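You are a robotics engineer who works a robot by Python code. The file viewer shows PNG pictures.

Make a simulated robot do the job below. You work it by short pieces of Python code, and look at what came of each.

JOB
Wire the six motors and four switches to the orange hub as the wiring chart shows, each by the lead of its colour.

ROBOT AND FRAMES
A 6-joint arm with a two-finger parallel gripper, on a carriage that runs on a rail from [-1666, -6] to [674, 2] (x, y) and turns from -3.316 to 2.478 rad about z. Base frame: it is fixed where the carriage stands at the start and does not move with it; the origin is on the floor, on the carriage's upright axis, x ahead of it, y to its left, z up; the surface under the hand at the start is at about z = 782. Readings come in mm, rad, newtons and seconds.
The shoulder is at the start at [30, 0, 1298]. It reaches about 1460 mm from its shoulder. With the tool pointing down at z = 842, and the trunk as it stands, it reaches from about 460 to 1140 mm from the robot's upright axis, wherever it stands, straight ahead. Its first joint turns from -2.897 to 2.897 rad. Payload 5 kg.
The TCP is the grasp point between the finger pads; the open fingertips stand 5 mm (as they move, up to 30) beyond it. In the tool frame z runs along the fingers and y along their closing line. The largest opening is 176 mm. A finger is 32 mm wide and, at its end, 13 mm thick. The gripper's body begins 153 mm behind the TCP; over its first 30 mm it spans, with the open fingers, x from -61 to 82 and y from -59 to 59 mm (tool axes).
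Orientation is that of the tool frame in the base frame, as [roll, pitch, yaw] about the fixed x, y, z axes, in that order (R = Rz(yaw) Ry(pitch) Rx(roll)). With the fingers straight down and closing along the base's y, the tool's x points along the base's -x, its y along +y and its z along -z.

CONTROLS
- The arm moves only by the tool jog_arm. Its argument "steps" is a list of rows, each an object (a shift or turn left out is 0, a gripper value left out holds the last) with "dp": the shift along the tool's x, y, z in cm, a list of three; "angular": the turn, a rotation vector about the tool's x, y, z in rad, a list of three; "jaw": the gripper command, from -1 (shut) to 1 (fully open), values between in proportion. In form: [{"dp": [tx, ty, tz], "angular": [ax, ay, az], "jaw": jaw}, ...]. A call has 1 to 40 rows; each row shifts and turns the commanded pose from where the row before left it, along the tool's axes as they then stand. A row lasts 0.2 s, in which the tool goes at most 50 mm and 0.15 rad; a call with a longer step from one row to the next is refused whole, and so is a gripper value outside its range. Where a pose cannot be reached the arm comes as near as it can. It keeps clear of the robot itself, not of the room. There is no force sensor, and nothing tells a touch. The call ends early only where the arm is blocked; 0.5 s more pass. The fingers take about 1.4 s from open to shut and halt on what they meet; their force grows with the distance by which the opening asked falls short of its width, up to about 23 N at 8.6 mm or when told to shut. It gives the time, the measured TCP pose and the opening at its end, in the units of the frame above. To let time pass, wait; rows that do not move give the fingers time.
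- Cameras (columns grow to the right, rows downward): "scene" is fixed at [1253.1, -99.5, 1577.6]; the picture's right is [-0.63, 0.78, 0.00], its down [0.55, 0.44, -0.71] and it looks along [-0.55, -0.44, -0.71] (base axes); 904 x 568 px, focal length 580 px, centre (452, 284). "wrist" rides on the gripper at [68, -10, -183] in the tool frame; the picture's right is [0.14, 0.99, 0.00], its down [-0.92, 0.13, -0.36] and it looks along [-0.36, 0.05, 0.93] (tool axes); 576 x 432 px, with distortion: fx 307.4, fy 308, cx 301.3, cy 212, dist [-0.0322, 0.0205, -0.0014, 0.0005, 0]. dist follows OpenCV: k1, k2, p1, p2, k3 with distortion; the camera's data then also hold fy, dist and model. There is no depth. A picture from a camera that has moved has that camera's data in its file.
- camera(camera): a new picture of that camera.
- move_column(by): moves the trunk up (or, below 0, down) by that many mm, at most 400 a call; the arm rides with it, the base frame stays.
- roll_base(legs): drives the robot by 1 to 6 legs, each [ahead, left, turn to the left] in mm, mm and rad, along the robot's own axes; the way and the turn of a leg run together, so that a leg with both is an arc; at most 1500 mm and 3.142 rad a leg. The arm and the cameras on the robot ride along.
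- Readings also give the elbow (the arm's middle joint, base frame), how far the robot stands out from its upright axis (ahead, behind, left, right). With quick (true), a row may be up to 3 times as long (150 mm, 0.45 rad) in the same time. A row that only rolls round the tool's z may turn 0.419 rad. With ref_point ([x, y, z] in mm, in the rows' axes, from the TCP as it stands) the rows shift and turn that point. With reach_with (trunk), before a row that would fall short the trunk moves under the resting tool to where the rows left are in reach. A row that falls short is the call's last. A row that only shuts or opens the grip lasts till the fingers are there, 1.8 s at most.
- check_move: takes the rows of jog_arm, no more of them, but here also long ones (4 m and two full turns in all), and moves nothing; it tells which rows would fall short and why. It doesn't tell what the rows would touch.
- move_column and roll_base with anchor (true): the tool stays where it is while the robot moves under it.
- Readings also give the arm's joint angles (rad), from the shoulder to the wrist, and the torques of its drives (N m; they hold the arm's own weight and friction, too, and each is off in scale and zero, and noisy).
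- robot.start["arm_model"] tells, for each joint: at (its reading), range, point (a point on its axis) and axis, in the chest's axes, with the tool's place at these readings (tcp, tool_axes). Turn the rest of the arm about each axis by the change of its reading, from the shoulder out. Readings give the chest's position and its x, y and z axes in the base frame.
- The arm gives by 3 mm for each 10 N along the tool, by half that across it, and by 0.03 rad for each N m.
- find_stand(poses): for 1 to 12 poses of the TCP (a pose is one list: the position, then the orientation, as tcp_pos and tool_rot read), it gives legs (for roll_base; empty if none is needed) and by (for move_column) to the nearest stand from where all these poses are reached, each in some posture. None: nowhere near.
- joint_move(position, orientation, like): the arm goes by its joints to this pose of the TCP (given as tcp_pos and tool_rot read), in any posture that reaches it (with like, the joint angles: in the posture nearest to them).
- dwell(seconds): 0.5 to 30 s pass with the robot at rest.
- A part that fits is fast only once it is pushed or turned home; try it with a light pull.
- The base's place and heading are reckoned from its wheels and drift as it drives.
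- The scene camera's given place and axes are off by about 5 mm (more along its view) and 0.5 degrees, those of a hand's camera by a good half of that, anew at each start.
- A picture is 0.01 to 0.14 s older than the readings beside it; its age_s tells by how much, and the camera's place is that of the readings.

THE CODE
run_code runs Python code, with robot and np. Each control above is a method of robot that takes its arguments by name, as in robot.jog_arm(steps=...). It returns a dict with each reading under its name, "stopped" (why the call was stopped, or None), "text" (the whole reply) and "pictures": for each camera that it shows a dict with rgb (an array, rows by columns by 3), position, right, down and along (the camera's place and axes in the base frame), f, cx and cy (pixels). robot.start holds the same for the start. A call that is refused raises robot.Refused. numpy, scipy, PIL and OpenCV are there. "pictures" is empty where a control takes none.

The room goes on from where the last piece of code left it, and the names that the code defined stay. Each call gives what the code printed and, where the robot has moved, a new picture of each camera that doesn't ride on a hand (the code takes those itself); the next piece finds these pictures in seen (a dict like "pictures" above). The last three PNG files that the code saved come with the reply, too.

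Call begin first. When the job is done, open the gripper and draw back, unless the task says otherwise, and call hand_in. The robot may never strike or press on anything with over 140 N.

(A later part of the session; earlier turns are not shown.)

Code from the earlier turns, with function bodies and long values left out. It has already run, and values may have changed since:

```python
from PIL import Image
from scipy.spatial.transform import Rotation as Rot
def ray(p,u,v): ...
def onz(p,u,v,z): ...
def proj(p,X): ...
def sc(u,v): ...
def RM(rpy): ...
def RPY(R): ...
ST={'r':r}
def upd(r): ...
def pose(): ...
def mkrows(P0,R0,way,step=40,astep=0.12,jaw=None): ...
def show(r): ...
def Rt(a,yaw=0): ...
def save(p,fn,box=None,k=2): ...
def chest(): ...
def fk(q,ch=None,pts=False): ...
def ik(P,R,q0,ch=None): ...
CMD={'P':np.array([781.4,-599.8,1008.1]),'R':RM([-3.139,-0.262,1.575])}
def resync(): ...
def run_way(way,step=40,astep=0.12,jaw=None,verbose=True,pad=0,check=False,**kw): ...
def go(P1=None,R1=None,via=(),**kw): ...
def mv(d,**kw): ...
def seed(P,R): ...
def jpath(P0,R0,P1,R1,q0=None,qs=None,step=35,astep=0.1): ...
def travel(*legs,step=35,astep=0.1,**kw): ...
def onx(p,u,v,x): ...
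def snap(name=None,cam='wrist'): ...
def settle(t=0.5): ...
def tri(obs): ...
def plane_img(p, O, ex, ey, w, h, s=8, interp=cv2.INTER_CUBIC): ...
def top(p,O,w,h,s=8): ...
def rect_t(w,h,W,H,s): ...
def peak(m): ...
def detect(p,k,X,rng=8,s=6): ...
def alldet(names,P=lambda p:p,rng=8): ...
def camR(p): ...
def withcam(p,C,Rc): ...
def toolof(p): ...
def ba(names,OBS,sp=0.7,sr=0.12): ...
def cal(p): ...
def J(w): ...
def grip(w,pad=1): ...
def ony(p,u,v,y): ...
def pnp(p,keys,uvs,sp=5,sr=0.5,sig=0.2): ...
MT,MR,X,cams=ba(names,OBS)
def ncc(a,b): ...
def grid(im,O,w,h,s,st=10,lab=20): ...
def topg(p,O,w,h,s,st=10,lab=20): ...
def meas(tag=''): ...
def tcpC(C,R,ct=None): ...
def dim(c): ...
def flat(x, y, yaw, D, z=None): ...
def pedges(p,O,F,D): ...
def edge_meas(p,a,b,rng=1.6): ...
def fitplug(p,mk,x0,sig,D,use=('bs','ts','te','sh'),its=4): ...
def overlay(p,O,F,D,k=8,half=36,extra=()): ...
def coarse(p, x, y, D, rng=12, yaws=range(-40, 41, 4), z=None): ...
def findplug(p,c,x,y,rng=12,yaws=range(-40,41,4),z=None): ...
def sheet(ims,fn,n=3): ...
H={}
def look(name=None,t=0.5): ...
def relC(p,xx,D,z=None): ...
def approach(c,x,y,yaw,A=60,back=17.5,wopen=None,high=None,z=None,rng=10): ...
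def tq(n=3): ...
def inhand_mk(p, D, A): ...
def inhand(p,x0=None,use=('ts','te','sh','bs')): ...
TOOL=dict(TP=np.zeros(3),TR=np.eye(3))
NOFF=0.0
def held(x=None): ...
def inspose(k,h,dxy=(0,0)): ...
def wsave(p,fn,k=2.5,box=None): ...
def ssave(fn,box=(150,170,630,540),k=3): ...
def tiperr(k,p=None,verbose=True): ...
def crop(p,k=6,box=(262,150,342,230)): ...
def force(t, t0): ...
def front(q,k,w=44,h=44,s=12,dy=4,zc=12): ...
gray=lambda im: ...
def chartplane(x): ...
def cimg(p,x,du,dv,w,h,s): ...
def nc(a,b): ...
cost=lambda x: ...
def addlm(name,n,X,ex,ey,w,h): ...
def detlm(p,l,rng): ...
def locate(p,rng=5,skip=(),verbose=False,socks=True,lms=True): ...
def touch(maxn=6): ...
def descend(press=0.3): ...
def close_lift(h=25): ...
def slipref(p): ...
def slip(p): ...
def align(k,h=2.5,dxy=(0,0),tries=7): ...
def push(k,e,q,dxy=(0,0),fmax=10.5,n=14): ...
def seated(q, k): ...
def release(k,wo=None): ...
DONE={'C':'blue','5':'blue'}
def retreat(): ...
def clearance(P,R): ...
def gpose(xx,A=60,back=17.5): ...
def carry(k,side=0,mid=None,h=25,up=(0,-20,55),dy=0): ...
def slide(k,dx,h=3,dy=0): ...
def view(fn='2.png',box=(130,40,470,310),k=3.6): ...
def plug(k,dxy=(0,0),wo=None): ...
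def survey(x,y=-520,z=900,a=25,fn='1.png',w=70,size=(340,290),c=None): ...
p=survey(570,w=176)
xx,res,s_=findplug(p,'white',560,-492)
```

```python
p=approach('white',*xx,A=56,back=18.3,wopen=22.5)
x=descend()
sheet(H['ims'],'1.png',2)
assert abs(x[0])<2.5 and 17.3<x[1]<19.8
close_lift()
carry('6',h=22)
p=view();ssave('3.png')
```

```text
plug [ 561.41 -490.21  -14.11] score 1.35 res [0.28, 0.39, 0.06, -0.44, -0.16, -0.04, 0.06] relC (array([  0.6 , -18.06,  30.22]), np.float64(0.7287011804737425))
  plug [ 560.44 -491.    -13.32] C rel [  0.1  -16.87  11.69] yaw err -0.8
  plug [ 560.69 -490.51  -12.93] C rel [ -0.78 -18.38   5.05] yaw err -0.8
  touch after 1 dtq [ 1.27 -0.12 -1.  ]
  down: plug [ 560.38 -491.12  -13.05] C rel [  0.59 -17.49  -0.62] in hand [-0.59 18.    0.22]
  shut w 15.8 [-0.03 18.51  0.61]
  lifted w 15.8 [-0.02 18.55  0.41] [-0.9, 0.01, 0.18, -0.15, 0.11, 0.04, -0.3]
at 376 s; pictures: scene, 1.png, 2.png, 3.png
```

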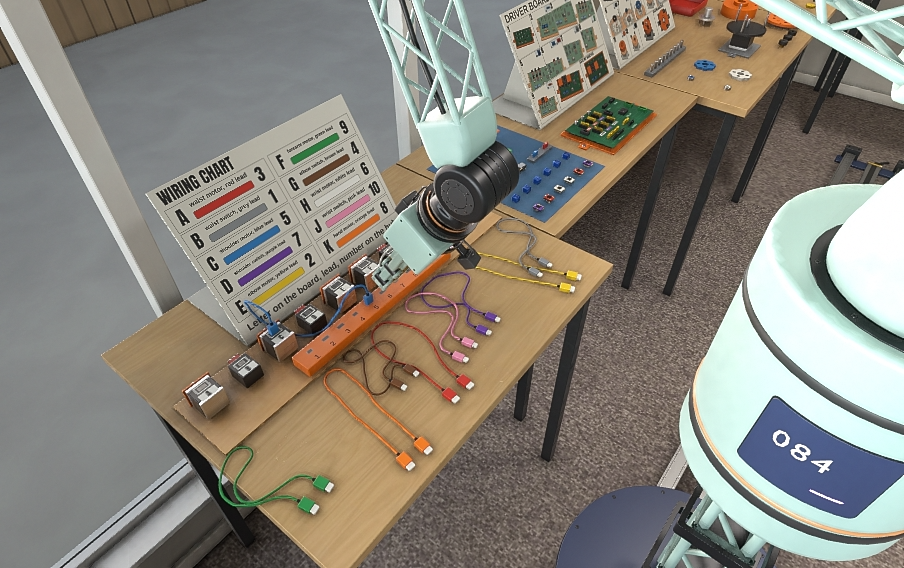

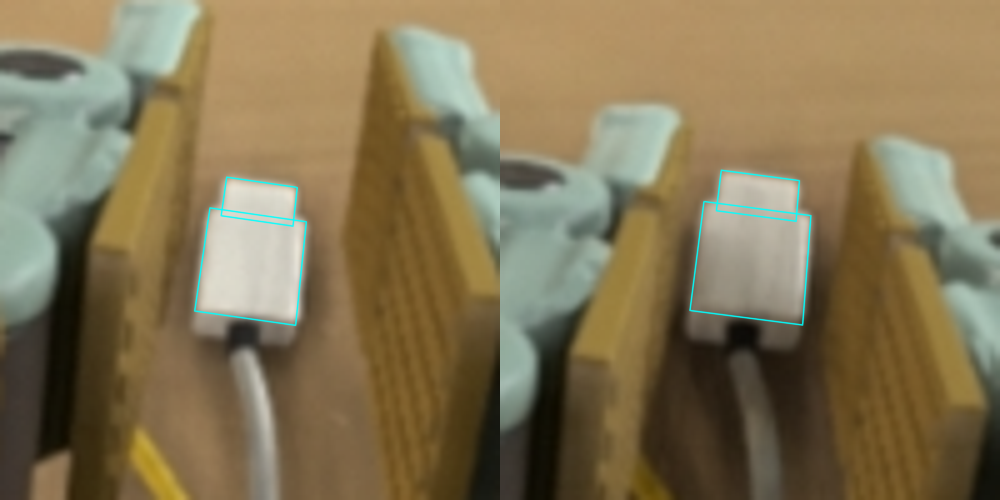

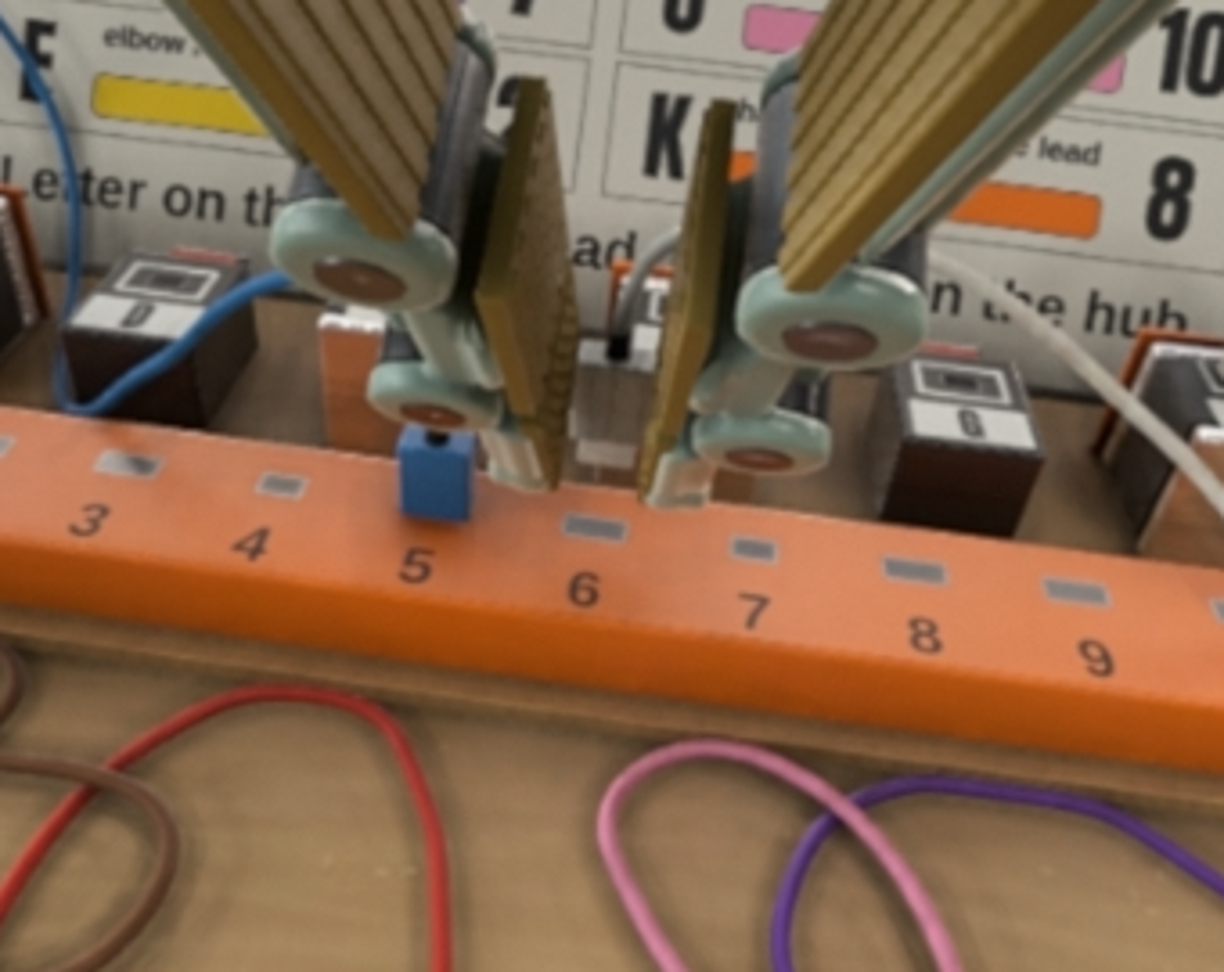

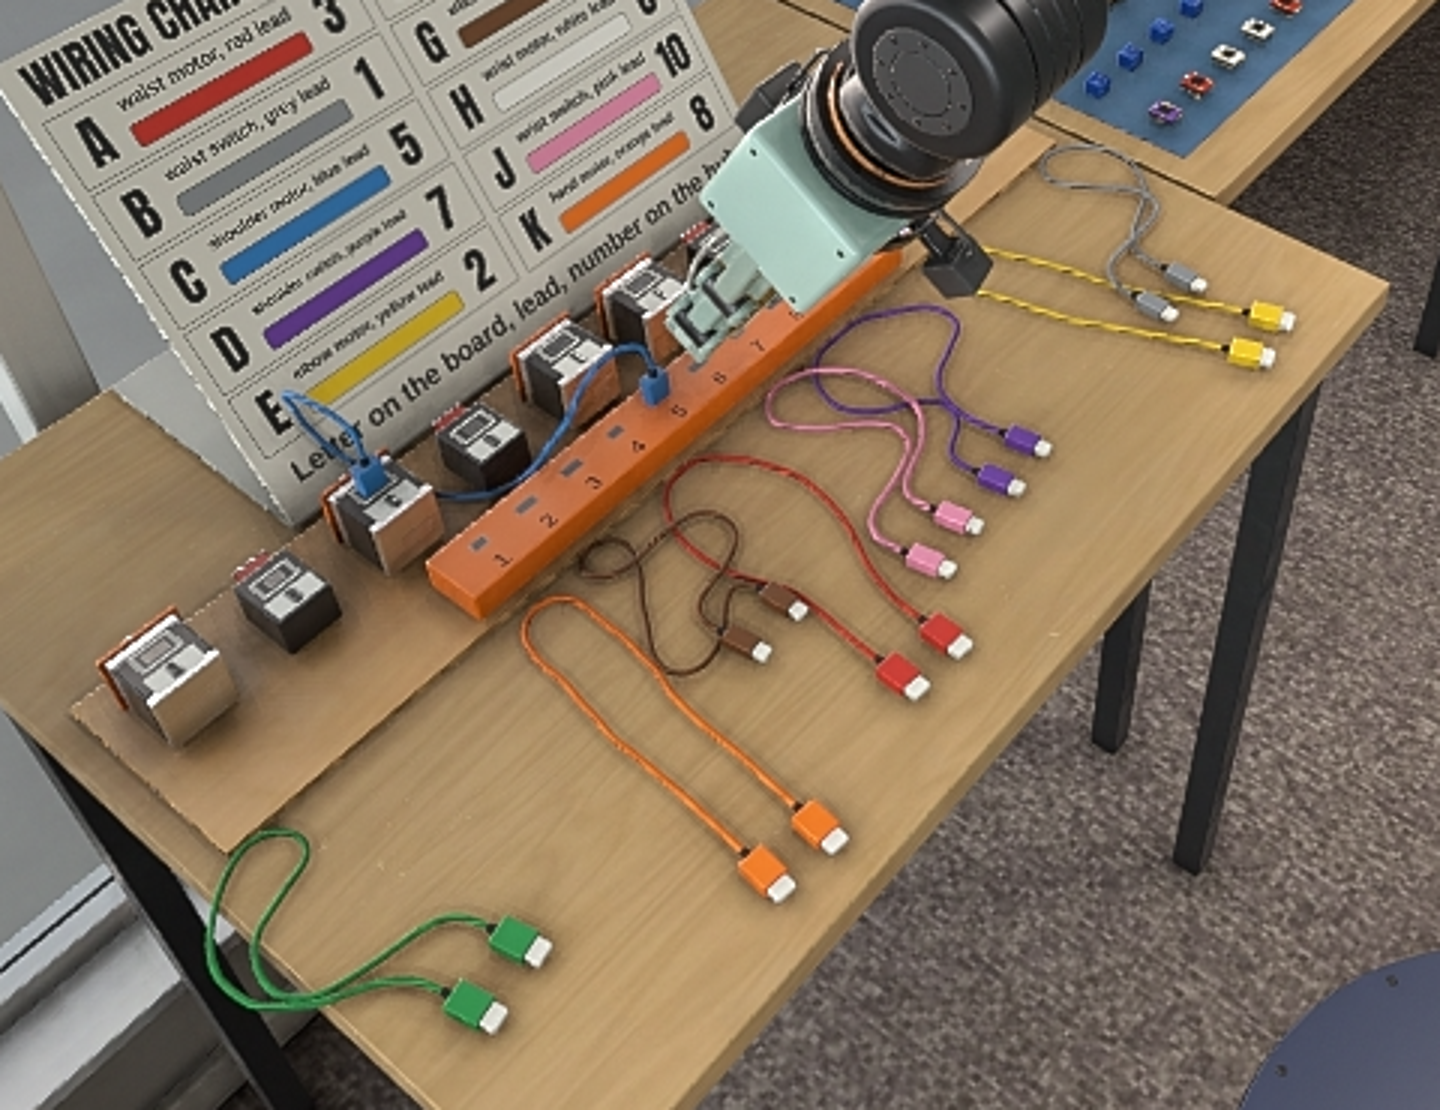

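```python
print(inhand(p)[:2])
slide('6',0,4)
st=plug('6',wo=22)
if st=='home':
    retreat();mv([0,20,10]);wsave(look(),'2.png')
```

```text
(array([ 0.18, 18.66,  0.14]), [('bs', -0.01), ('te', 0.03), ('sh', -0.04), ('bs', 0.54), ('bs', -0.17), ('ts', 0.05), ('te', -0.08), ('sh', 0.14)])
  aligned after 1 [0.21 0.04 2.98] rot [0.04 0.08 0.12] n 29 rms 0.07
  cmd 1.5 tip [-0.57  0.05  1.48] slip 0.2 (0.99) depth 1.7 F [-0.3  3.   1.3] n 28
  cmd -0.0 tip [0.29 0.04 0.02] slip 0.2 (0.99) depth 0.2 F [-2.3  1.4 -0.9] n 26
  cmd -1.5 tip [ 0.68  0.03 -0.62] slip 0.2 (0.98) depth -0.4 F [-2.1  0.6  0.7] n 28
  cmd -3.0 tip [ 0.59  0.04 -0.77] slip 0.2 (0.99) depth -0.6 F [1.2 2.2 3.7] n 25
  cmd -4.5 tip [ 0.22 -0.5  -1.77] slip 0.3 (0.98) depth -1.5 F [-1.5  0.9  4.4] n 28
  cmd -6.0 tip [ 0.07 -0.61 -2.56] slip 0.3 (0.99) depth -2.3 F [1.  2.1 6.2] n 26
  cmd -7.5 tip [ 0.05 -0.59 -2.9 ] slip 0.3 (0.97) depth -2.6 F [-0.9 -0.2  5. ] n 25
  cmd -9.0 tip [ 0.14 -0.53 -5.12] slip 0.3 (0.99) depth -4.8 F [-0.9  0.7  4.4] n 27
  cmd -10.5 tip [ 0.12 -0.45 -6.85] slip 0.3 (0.99) depth -6.6 F [-1.7  0.6  4.5] n 27
  cmd -12.0 tip [ 0.11 -0.47 -6.93] slip 0.3 (0.99) depth -6.6 F [1.3 4.  7.8] n 25
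  cmd -13.5 tip [ 0.11 -1.19 -7.18] slip 0.3 (0.97) depth -6.9 F [-0.1  2.9 11.6] n 27
  -> home
  released; seat [0.29, 6, 1.17, 17]
  seat [0.26, 24, 1.04, 10]
!! time_s: 403.4
tcp_pos: [743.4, -583.8, 923.4]
tool_rot: [-3.139, 0.595, 1.577]
width: 21.9
joint angles: [1.417, 1.101, 0.0, 2.562, 0.086, -1.114, 0.073]
joint torques: [-6.5, -35.57, 2.02, 12.0, 0.59, -1.14, 0.42]
elbow: [771.2, -590.0, 1628.2]
out of reach, approached as far as the arm can: row 1 (row 1: joint 3 at its end (1 is at the shoulder); short by 21.0 mm and 0.0 rad)
joints allow a turn about the tool's z of: [2.793, -2.967]
trunk travel left (down, up): [-345.0, 5.0]
robot x, y, heading: [655.7, -1.1, -0.011]
stands out: [250.0, 2554.0, 343.0, 682.0]
chest position: [656.4, 2.8, 1376.4]
chest axes: [[0.9999, -0.012, 0.0], [0.012, 0.9999, -0.0002], [0.0, 0.0002, 1.0]]
Traceback (most recent call last):
  File "code44", line 6, in <module>
    retreat();mv([0,20,10]);wsave(look(),'2.png')
              ~~^^^^^^^^^^^
  File "code8", line 27, in mv
    def mv(d,**kw): return go(CMD['P']+np.array(d,float),**kw)
                           ~~^^^^^^^^^^^^^^^^^^^^^^^^^^^^^^^^^
  File "code8", line 26, in go
    return run_way(list(via)+[(P1,R1)],**kw)
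  File "code8", line 17, in run_way
    resync(); raise RuntimeError('move fell short')
              ^^^^^^^^^^^^^^^^^^^^^^^^^^^^^^^^^^^^^
RuntimeError: move fell short
at 403 s; pictures: scene, 1.png
```

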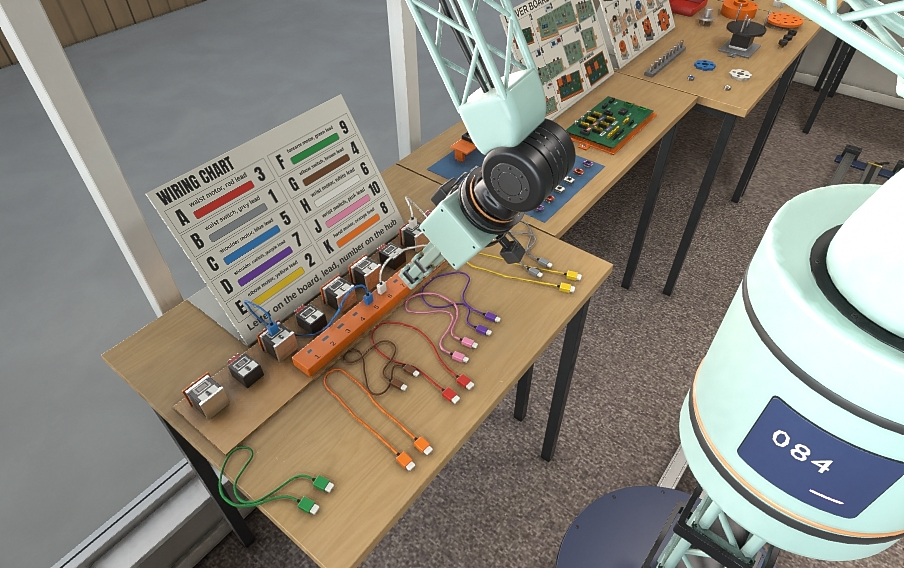

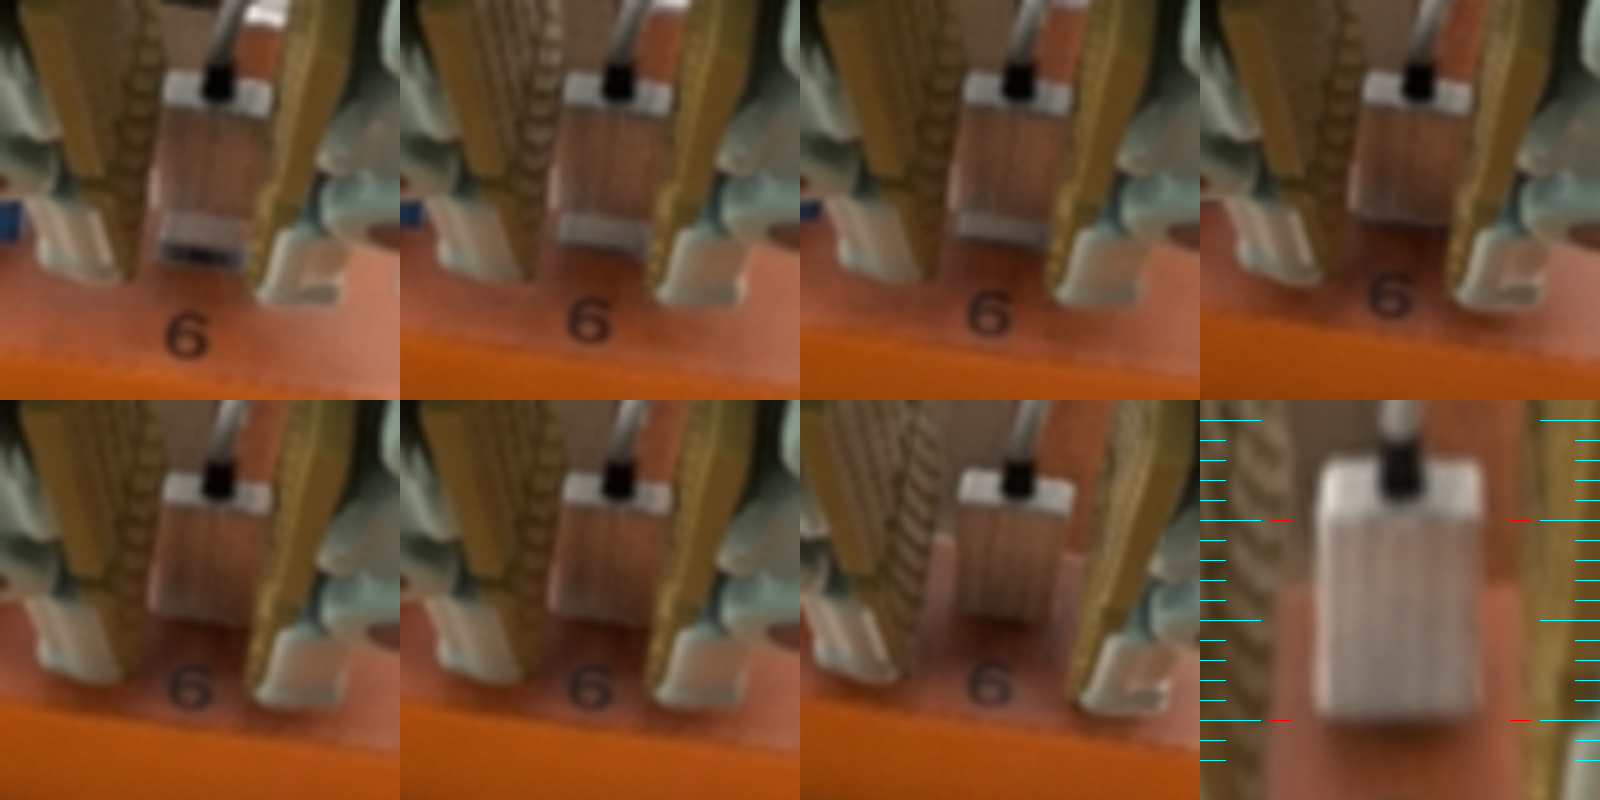

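```python
def retreat():
    go(CMD['P']+[0,20,20],step=12,verbose=False);go(CMD['P']+[0,12,50],step=25,verbose=False)
mv([0,-40,10]);mv([0,-10,0]);
q=locate((settle(),snap())[1]);print(q['TP']-CMD['P'],np.degrees(Rot.from_matrix(q['TR']@CMD['R'].T).as_rotvec()))
grip(150);mv([-60,0,0]);wsave(look(),'2.png')
```

```text
t 404.2 cmd [ 743.4 -623.8  933.4] err [ 2.1 -2.9  2.3] rerr [ 0.4  -0.34  0.06] w 21.9
t 404.8 cmd [ 743.4 -633.8  933.4] err [ 2.2 -1.2  1. ] rerr [ 0.4  -0.34  0.06] w 21.9
[ 1.71 -1.17  1.52] [ 0.24 -0.36  0.06]
t 407.7 cmd [ 683.4 -633.8  933.4] err [ 0.7 -1.   1.5] rerr [ 0.29 -0.58  0.22] w 150.2
at 408 s; pictures: scene, 2.png
```

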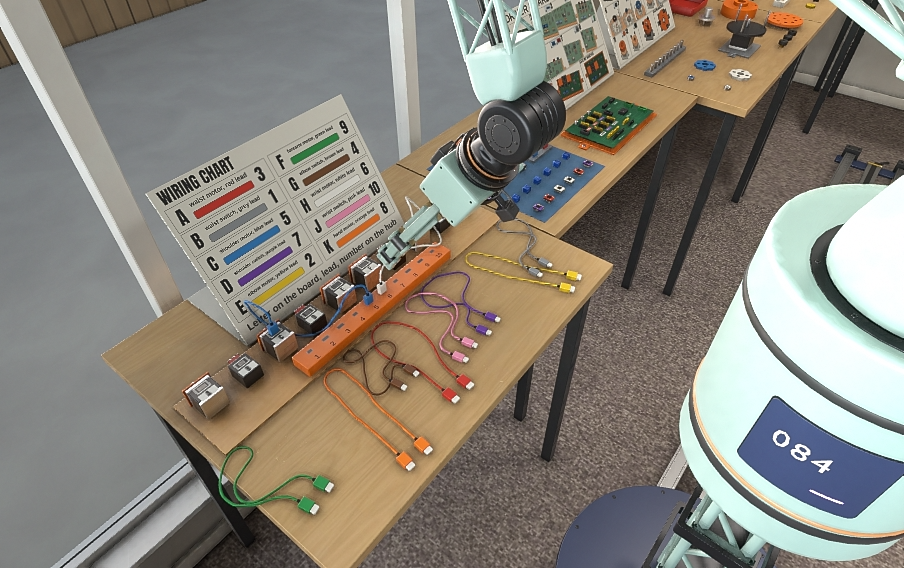

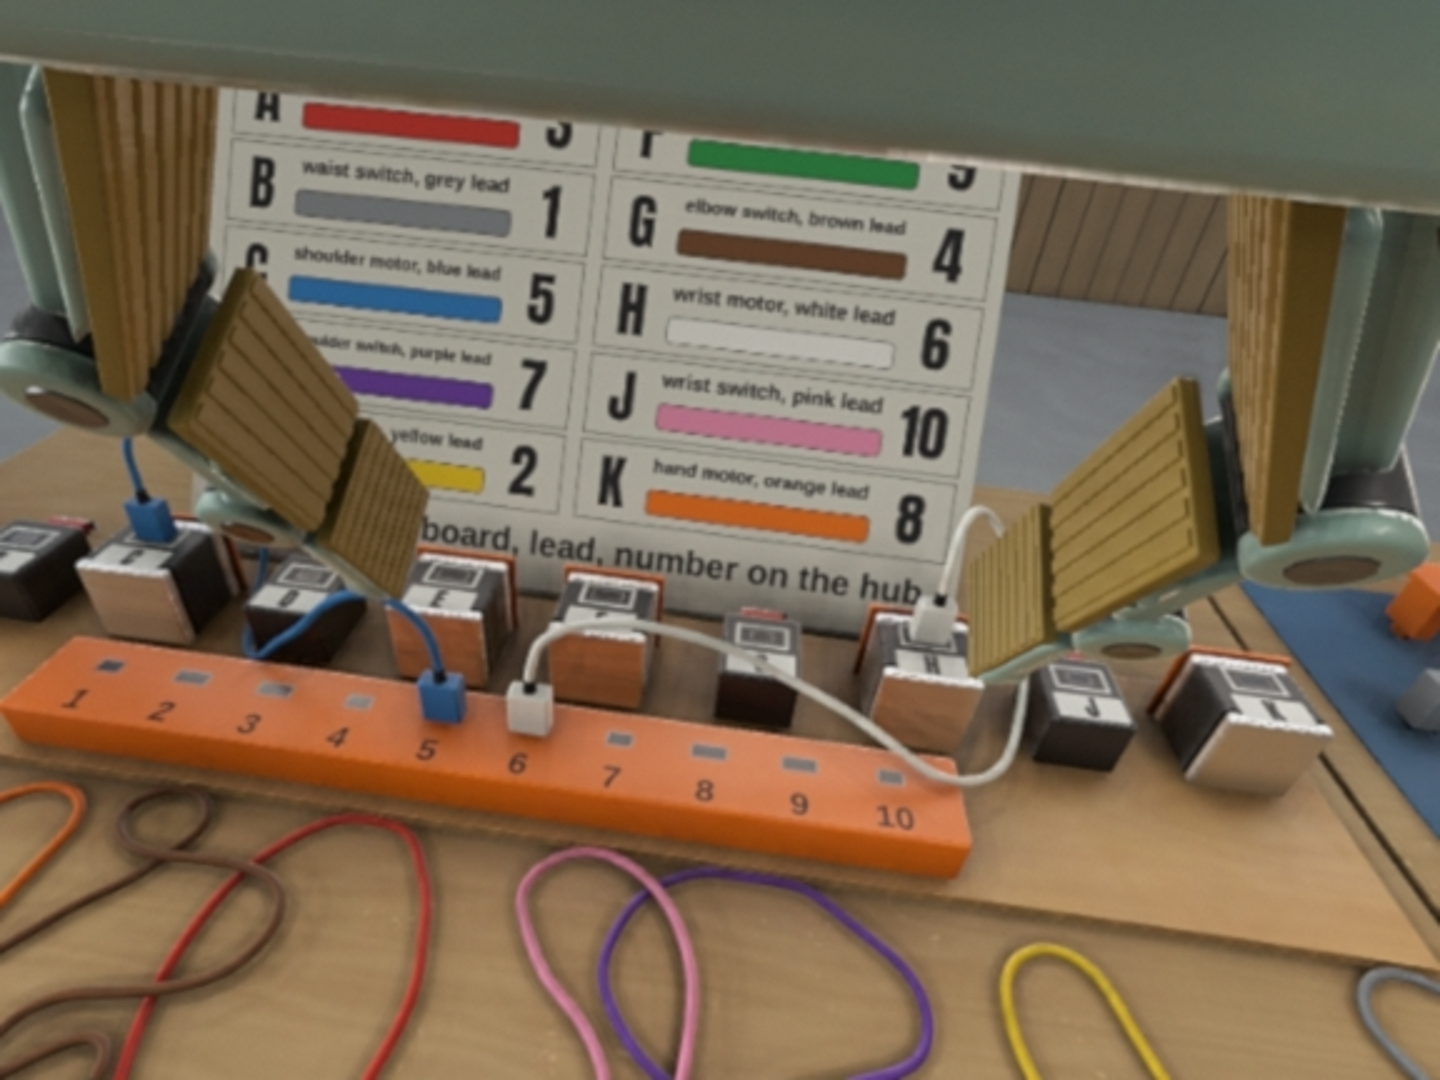

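```python
def putdown(xx,via=(),h=45,wo=None):
    O,F=inhand_mk(TOOL,H['D'],H['A'])([H['ih'][0],H['ih'][1],0])
    def tp(xx,h):
        Ow,Fw=flat(*xx,H['D']);R=Fw@F.T;return Ow+[0,0,h]-R@O,R
    P,R=tp(xx,h);mv([0,0,max(0,P[2]-CMD['P'][2])],step=15,verbose=False)
    travel(*[tp(v,h) for v in via],(P,R),step=22,astep=0.08,verbose=False)
    P,R=tp(xx,8);go(P,R,step=12,verbose=False);p=look();H['tfree']=tq(3);off=p['TP']-CMD['P']
    P,R=tp(xx,0.5);go(P-off,R,step=4,verbose=False)
    grip(wo or H['D']['W']+10,2);mv([0,0,30],step=10,verbose=False)
    p=look();x2,res,s_=findplug(p,H['c'],xx[0],xx[1],8,range(int(xx[2])-20,int(xx[2])+21,4));print('  laid',x2,'score %.2f'%s_)
    return x2
def relay(c,xx,to,A=32,via=(),h=45,wopen=None,back=18):
    approach(c,*xx,A=A,back=back,wopen=wopen,high=40);x=descend()
    sheet(H['ims'],'1.png',2)
    assert abs(x[0])<3 and abs(x[1]-back)<3,x
    close_lift(15);assert abs(ST['r']['width']-H['D']['W'])<1.5
    return putdown(to,via,h)
travel(([700,-570,980],Rt(12)),jaw=J(24),verbose=False)
pk1=relay('pink',[725.5,-485,10],[572,-452,0],via=[[690,-440,15]],h=50)
p=survey(660,fn='2.png',w=176)
```

```text
plug [ 724.46 -484.7    10.89] score 1.00 res [0.16, 0.33, 0.03, 0.06, -0.19, -0.16, -0.19, -0.05, -0.14, 0.28] relC (array([  4.42, -16.99,  35.97]), np.float64(-0.713429355445887))
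  plug [ 724.28 -486.03   10.47] C rel [ -0.74 -18.83   9.62] yaw err 0.2
  plug [ 724.15 -485.59   10.4 ] C rel [  0.59 -18.24   1.62] yaw err 0.3
  touch after 2 dtq [ 2.24 -1.42 -1.15]
  down: plug [ 724.6  -485.03   10.47] C rel [ -0.11 -17.67   0.45] in hand [ 0.14 17.53 -0.11]
  shut w 12.0 [-0.16 19.19 -0.08]
  lifted w 12.0 [-0.12 19.14  0.68] [0.02, -0.75, 0.16, -0.22, 0.07, 0.41, 0.18, -0.02, 0.08, -0.12]
  laid [ 571.56 -452.53   24.33] score 0.47
at 436 s; pictures: scene, 1.png, 2.png
```

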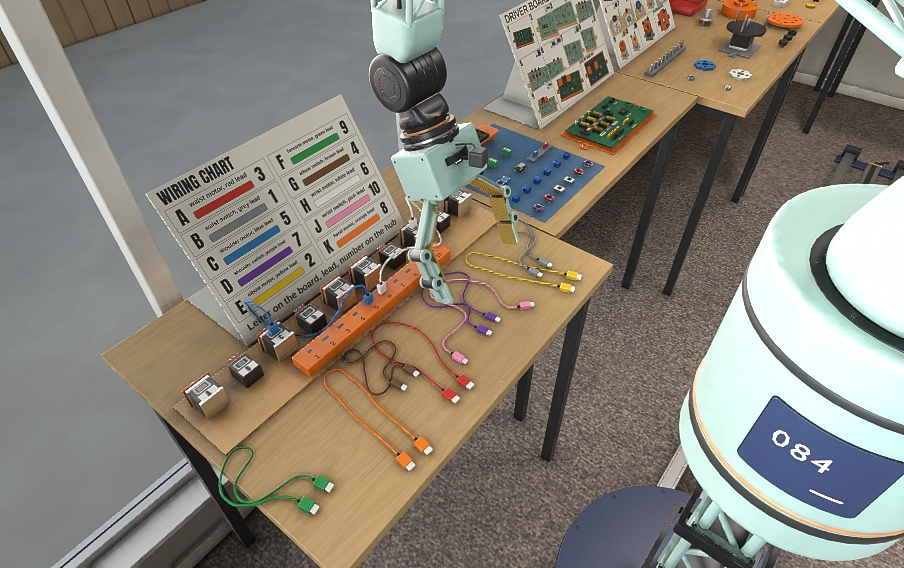

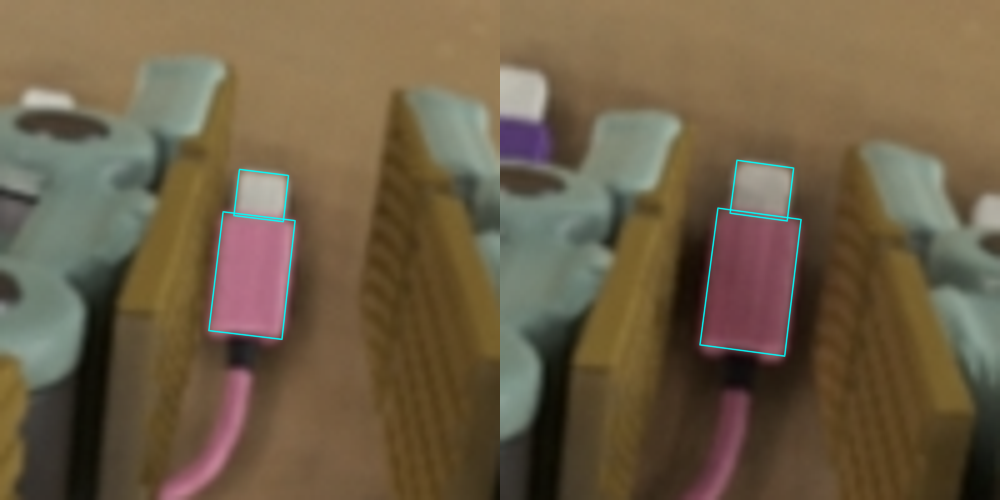

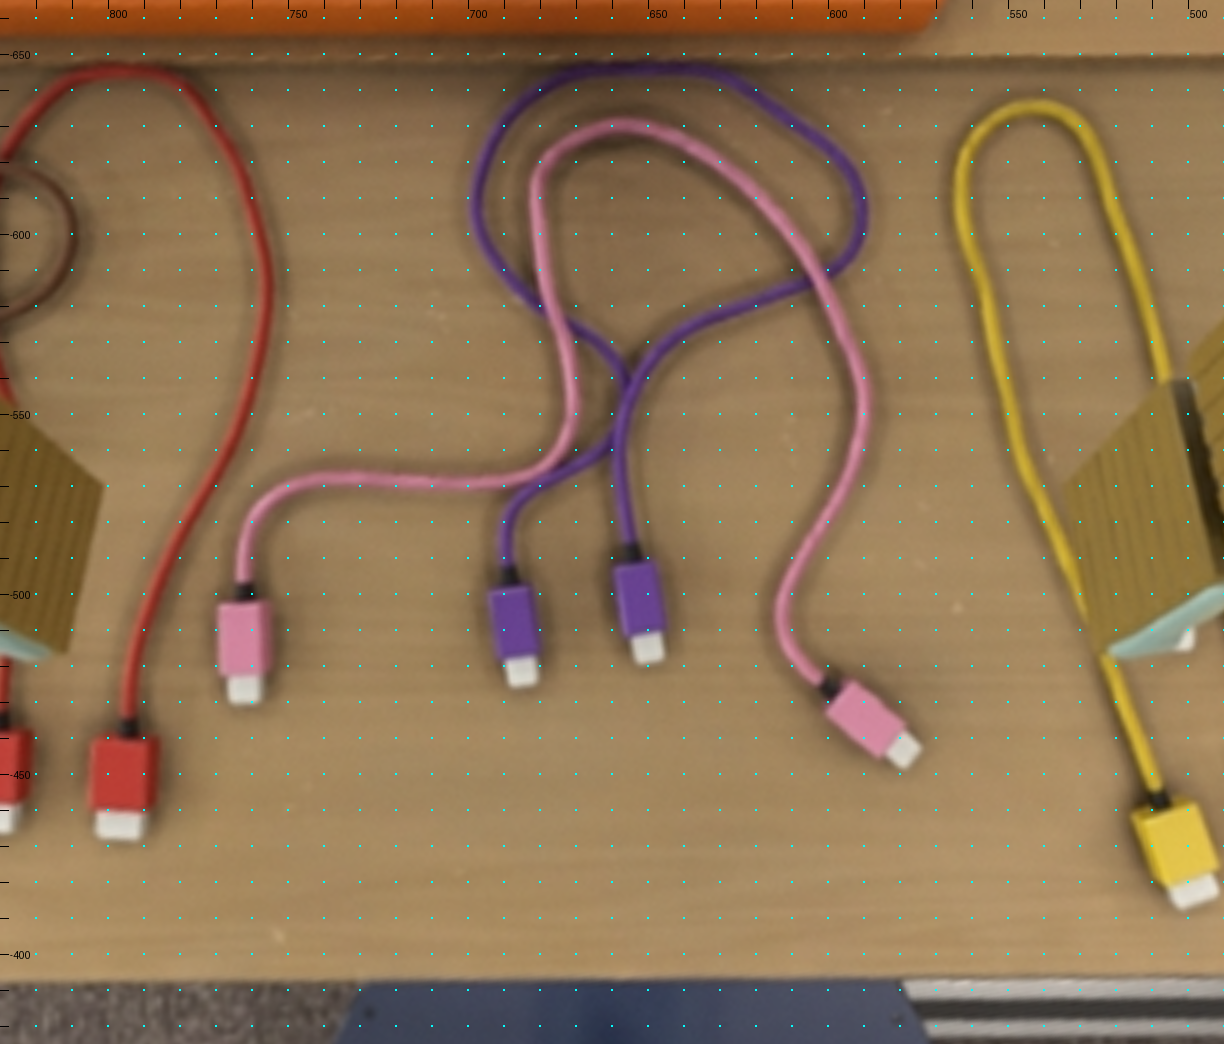

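```python
def putdown(xx,via=(),h=45,wo=None):
    O,F=inhand_mk(TOOL,H['D'],H['A'])([H['ih'][0],H['ih'][1],0])
    def tp(xx,h):
        Ow,Fw=flat(*xx,H['D']);R=Fw@F.T;return Ow+[0,0,h]-R@O,R
    P,R=tp(xx,h);mv([0,0,max(0,P[2]-CMD['P'][2])],step=15,verbose=False)
    travel(*[tp(v,h) for v in via],(P,R),step=22,astep=0.08,verbose=False)
    P,R=tp(xx,8);go(P,R,step=12,verbose=False);p=look();off=p['TP']-CMD['P']
    P,R=tp(xx,0.5);go(P-off,R,step=4,verbose=False)
    grip(wo or H['D']['W']+10,2);mv([0,0,30],step=10,verbose=False);grip(70)
    p=look();x2,res,s_=findplug(p,H['c'],xx[0],xx[1],18,range(int(xx[2])-80,int(xx[2])+81,4));print('  laid',x2,'score %.2f'%s_)
    return x2
def pick(c,xx,A=58,back=18,wopen=None,high=None):
    cl=clearance(*gpose(xx,A,back));print('clear',cl);assert min(cl.values())>=8
    approach(c,*xx,A=A,back=back,wopen=wopen,high=high);x=descend()
    sheet(H['ims'],'1.png',2)
    assert abs(x[0])<3 and abs(x[1]-back-0.3)<1.8 and abs(x[2])<4,x
    close_lift();sheet(H['ims'],'1.png',3);assert abs(ST['r']['width']-H['D']['W'])<1.0
pk2=relay('pink',[762,-478,0],[735,-422,0],h=25)
pick('pink',pk2)
ssave('3.png')
```

```text
plug [ 762.56 -477.02    1.03] score 1.32 res [0.05, 0.11, -0.02, 0.02, -0.07, -0.06, -0.1, 0.02, 0.03, -0.07] relC (array([  0.84, -19.92,  32.87]), np.float64(-0.9322516265655978))
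  plug [ 762.81 -477.13    1.44] C rel [  0.52 -17.36  12.52] yaw err -0.5
  plug [ 762.74 -478.37    0.64] C rel [  0.19 -17.81   4.96] yaw err 0.8
  touch after 2 dtq [ 1.53 -0.85 -1.03]
  down: plug [ 762.97 -477.94    0.77] C rel [  0.3  -17.52  -0.25] in hand [-0.32 17.6   0.11]
  shut w 12.1 [-0.04 18.31 -0.69]
  lifted w 12.1 [ 0.07 18.21  0.17] [0.05, -0.29, -0.0, -0.17, 0.17, 0.7, 0.24, 0.09, 0.19, -0.14]
  laid [ 733.84 -423.06    3.45] score 1.36
clear {'hub': 42, 'dev': 61, 'plug': 36, 'chart': 70}
plug [ 733.87 -423.35    2.33] score 1.25 res [0.76, 0.67, 0.39, -0.03, -0.29, -0.76, -0.49, -0.24, -0.26, -0.02] relC (array([  2.05, -19.9 ,  34.84]), np.float64(1.073832640982548))
  plug [ 734.27 -422.35    3.87] C rel [ -0.02 -17.27  12.93] yaw err -1.3
  plug [ 734.2  -422.98    3.23] C rel [  0.68 -16.44   3.44] yaw err 0.4
  touch after 2 dtq [ 0.52 -2.44 -1.58]
  down: plug [ 733.79 -423.84    4.26] C rel [ -0.8  -17.92  -0.61] in hand [ 0.53 18.39  1.04]
  shut w 11.9 [-0.9  18.52  3.14]
  lifted w 11.9 [-0.8  18.64  3.73] [0.23, -0.55, 0.07, 0.13, -0.18, 0.17, -0.4, 0.14, -0.25, 0.22]
at 470 s; pictures: scene, 1.png, 3.png
```

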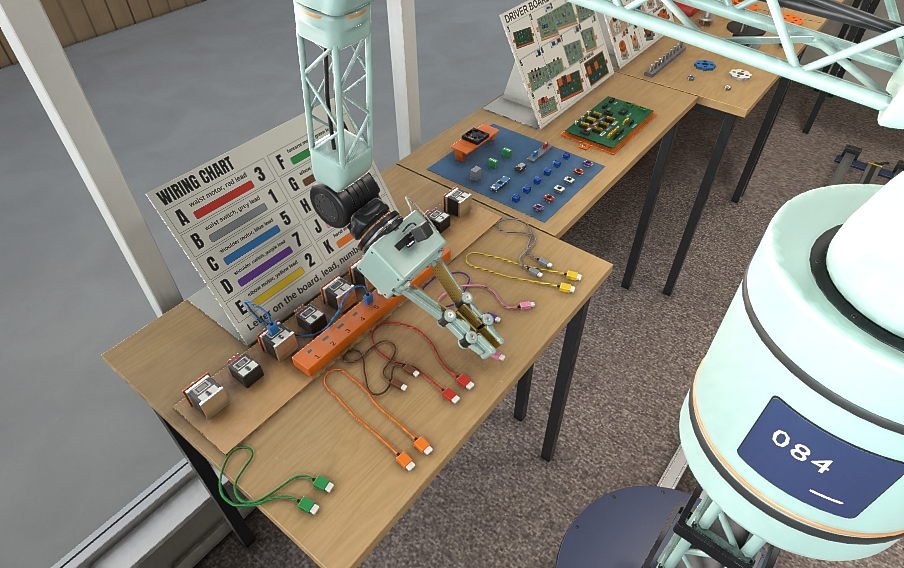

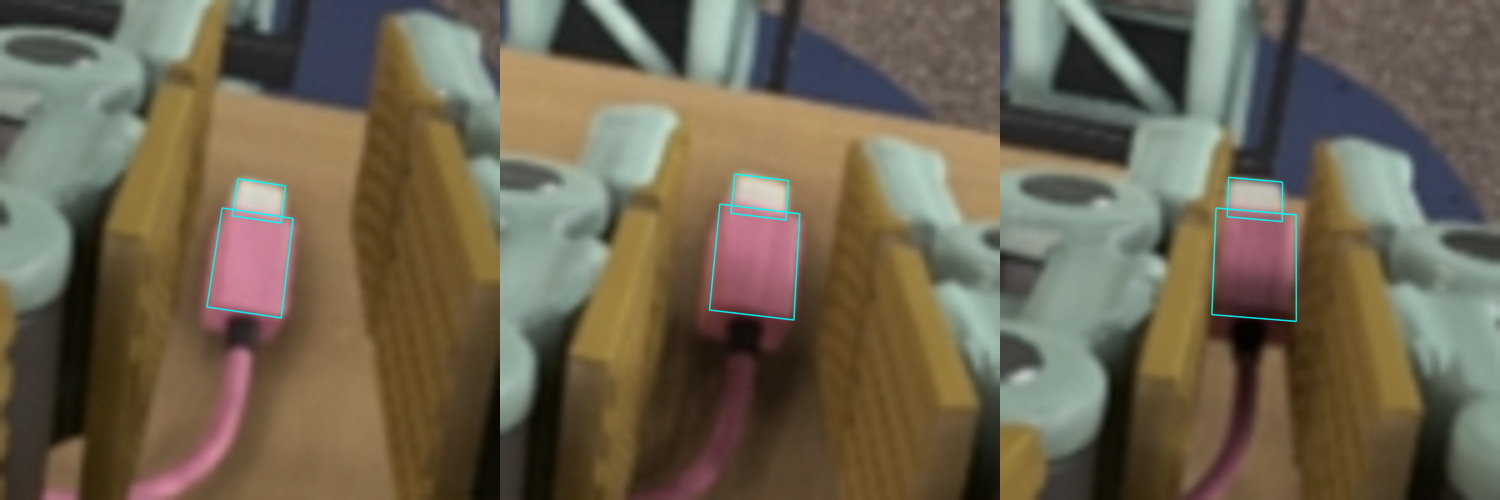

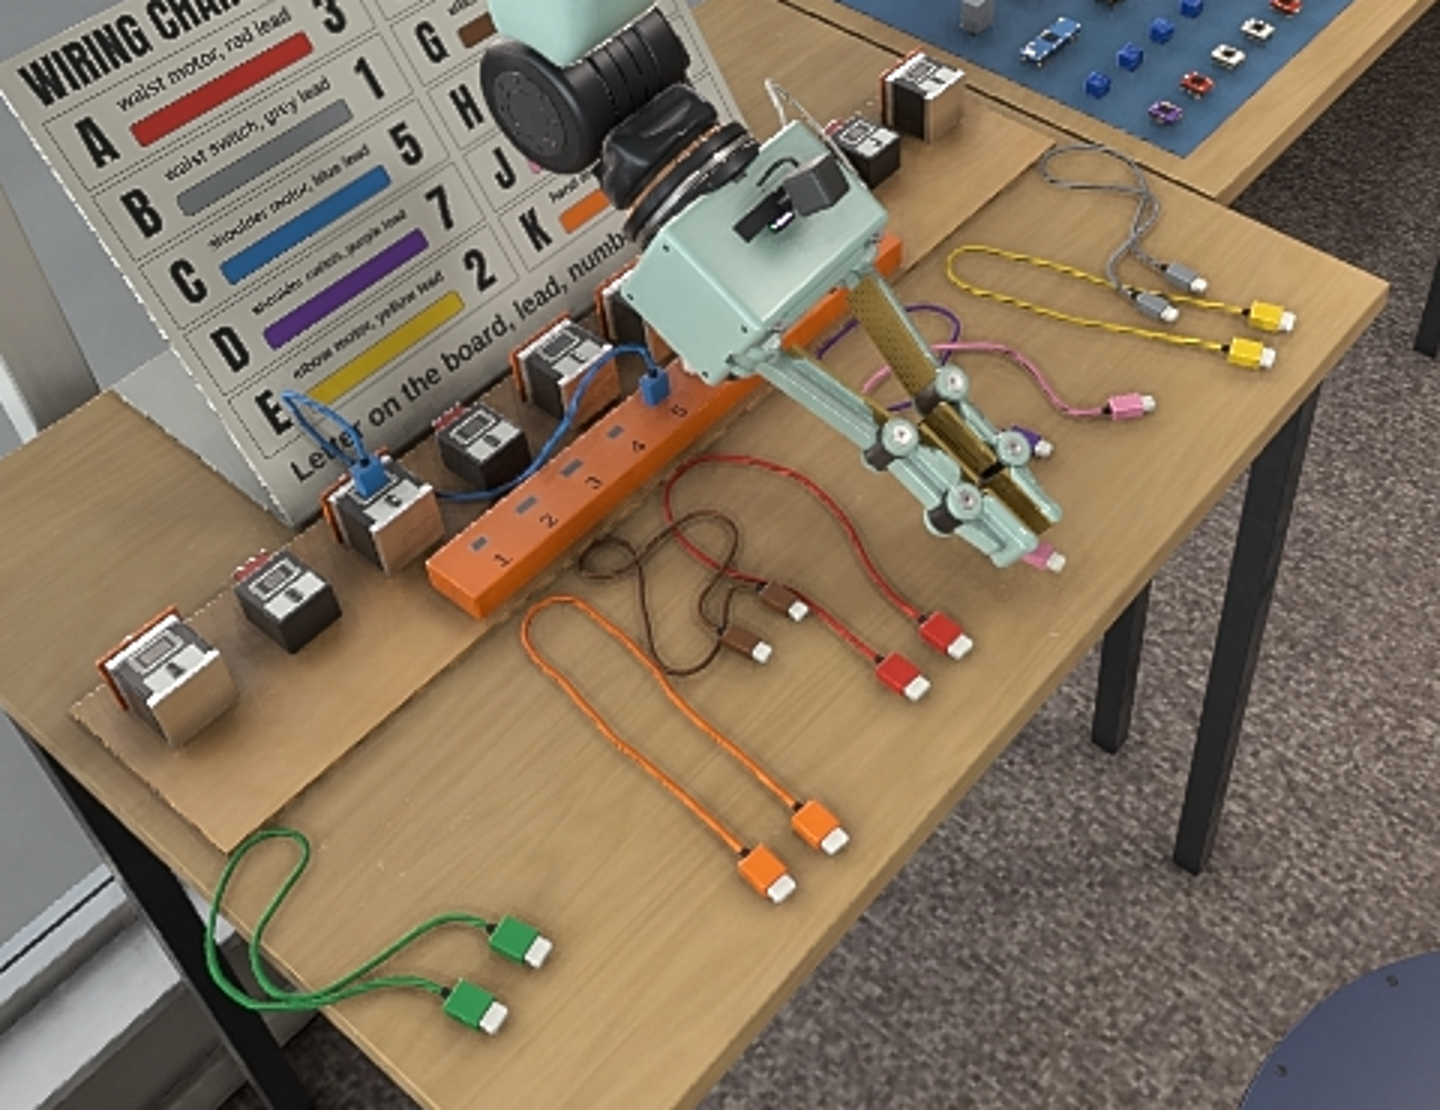

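```python
def held(x=None):
    x=H['ih'] if x is None else x
    O,F=inhand_mk(TOOL,H['D'],H['A'])([x[0],x[1],H.get('yawuse',0)]);O1,F1=inhand_mk(TOOL,H['D'],H['A'])(x)
    tip=O1+F1[:,1]*H['D']['l'];d=tip-MT;n=H.get('noff',NOFF)
    return tip+d*n/(d@F[:,2]),F
carry('J',side=-25,mid=[600,-580,930],h=28,up=(0,0,60))
p=view('1.png');x,res,im=inhand(p);print(x,res);Image.fromarray(im).save('2.png');ssave('3.png')
```

```text
[ 0.07 19.1   0.86] [('bs', 0.87), ('bs', -0.09), ('sh', 0.06), ('bs', -0.08), ('ts', -0.03), ('te', -0.32), ('sh', 0.12)]
at 477 s; pictures: scene, 1.png, 2.png, 3.png
```

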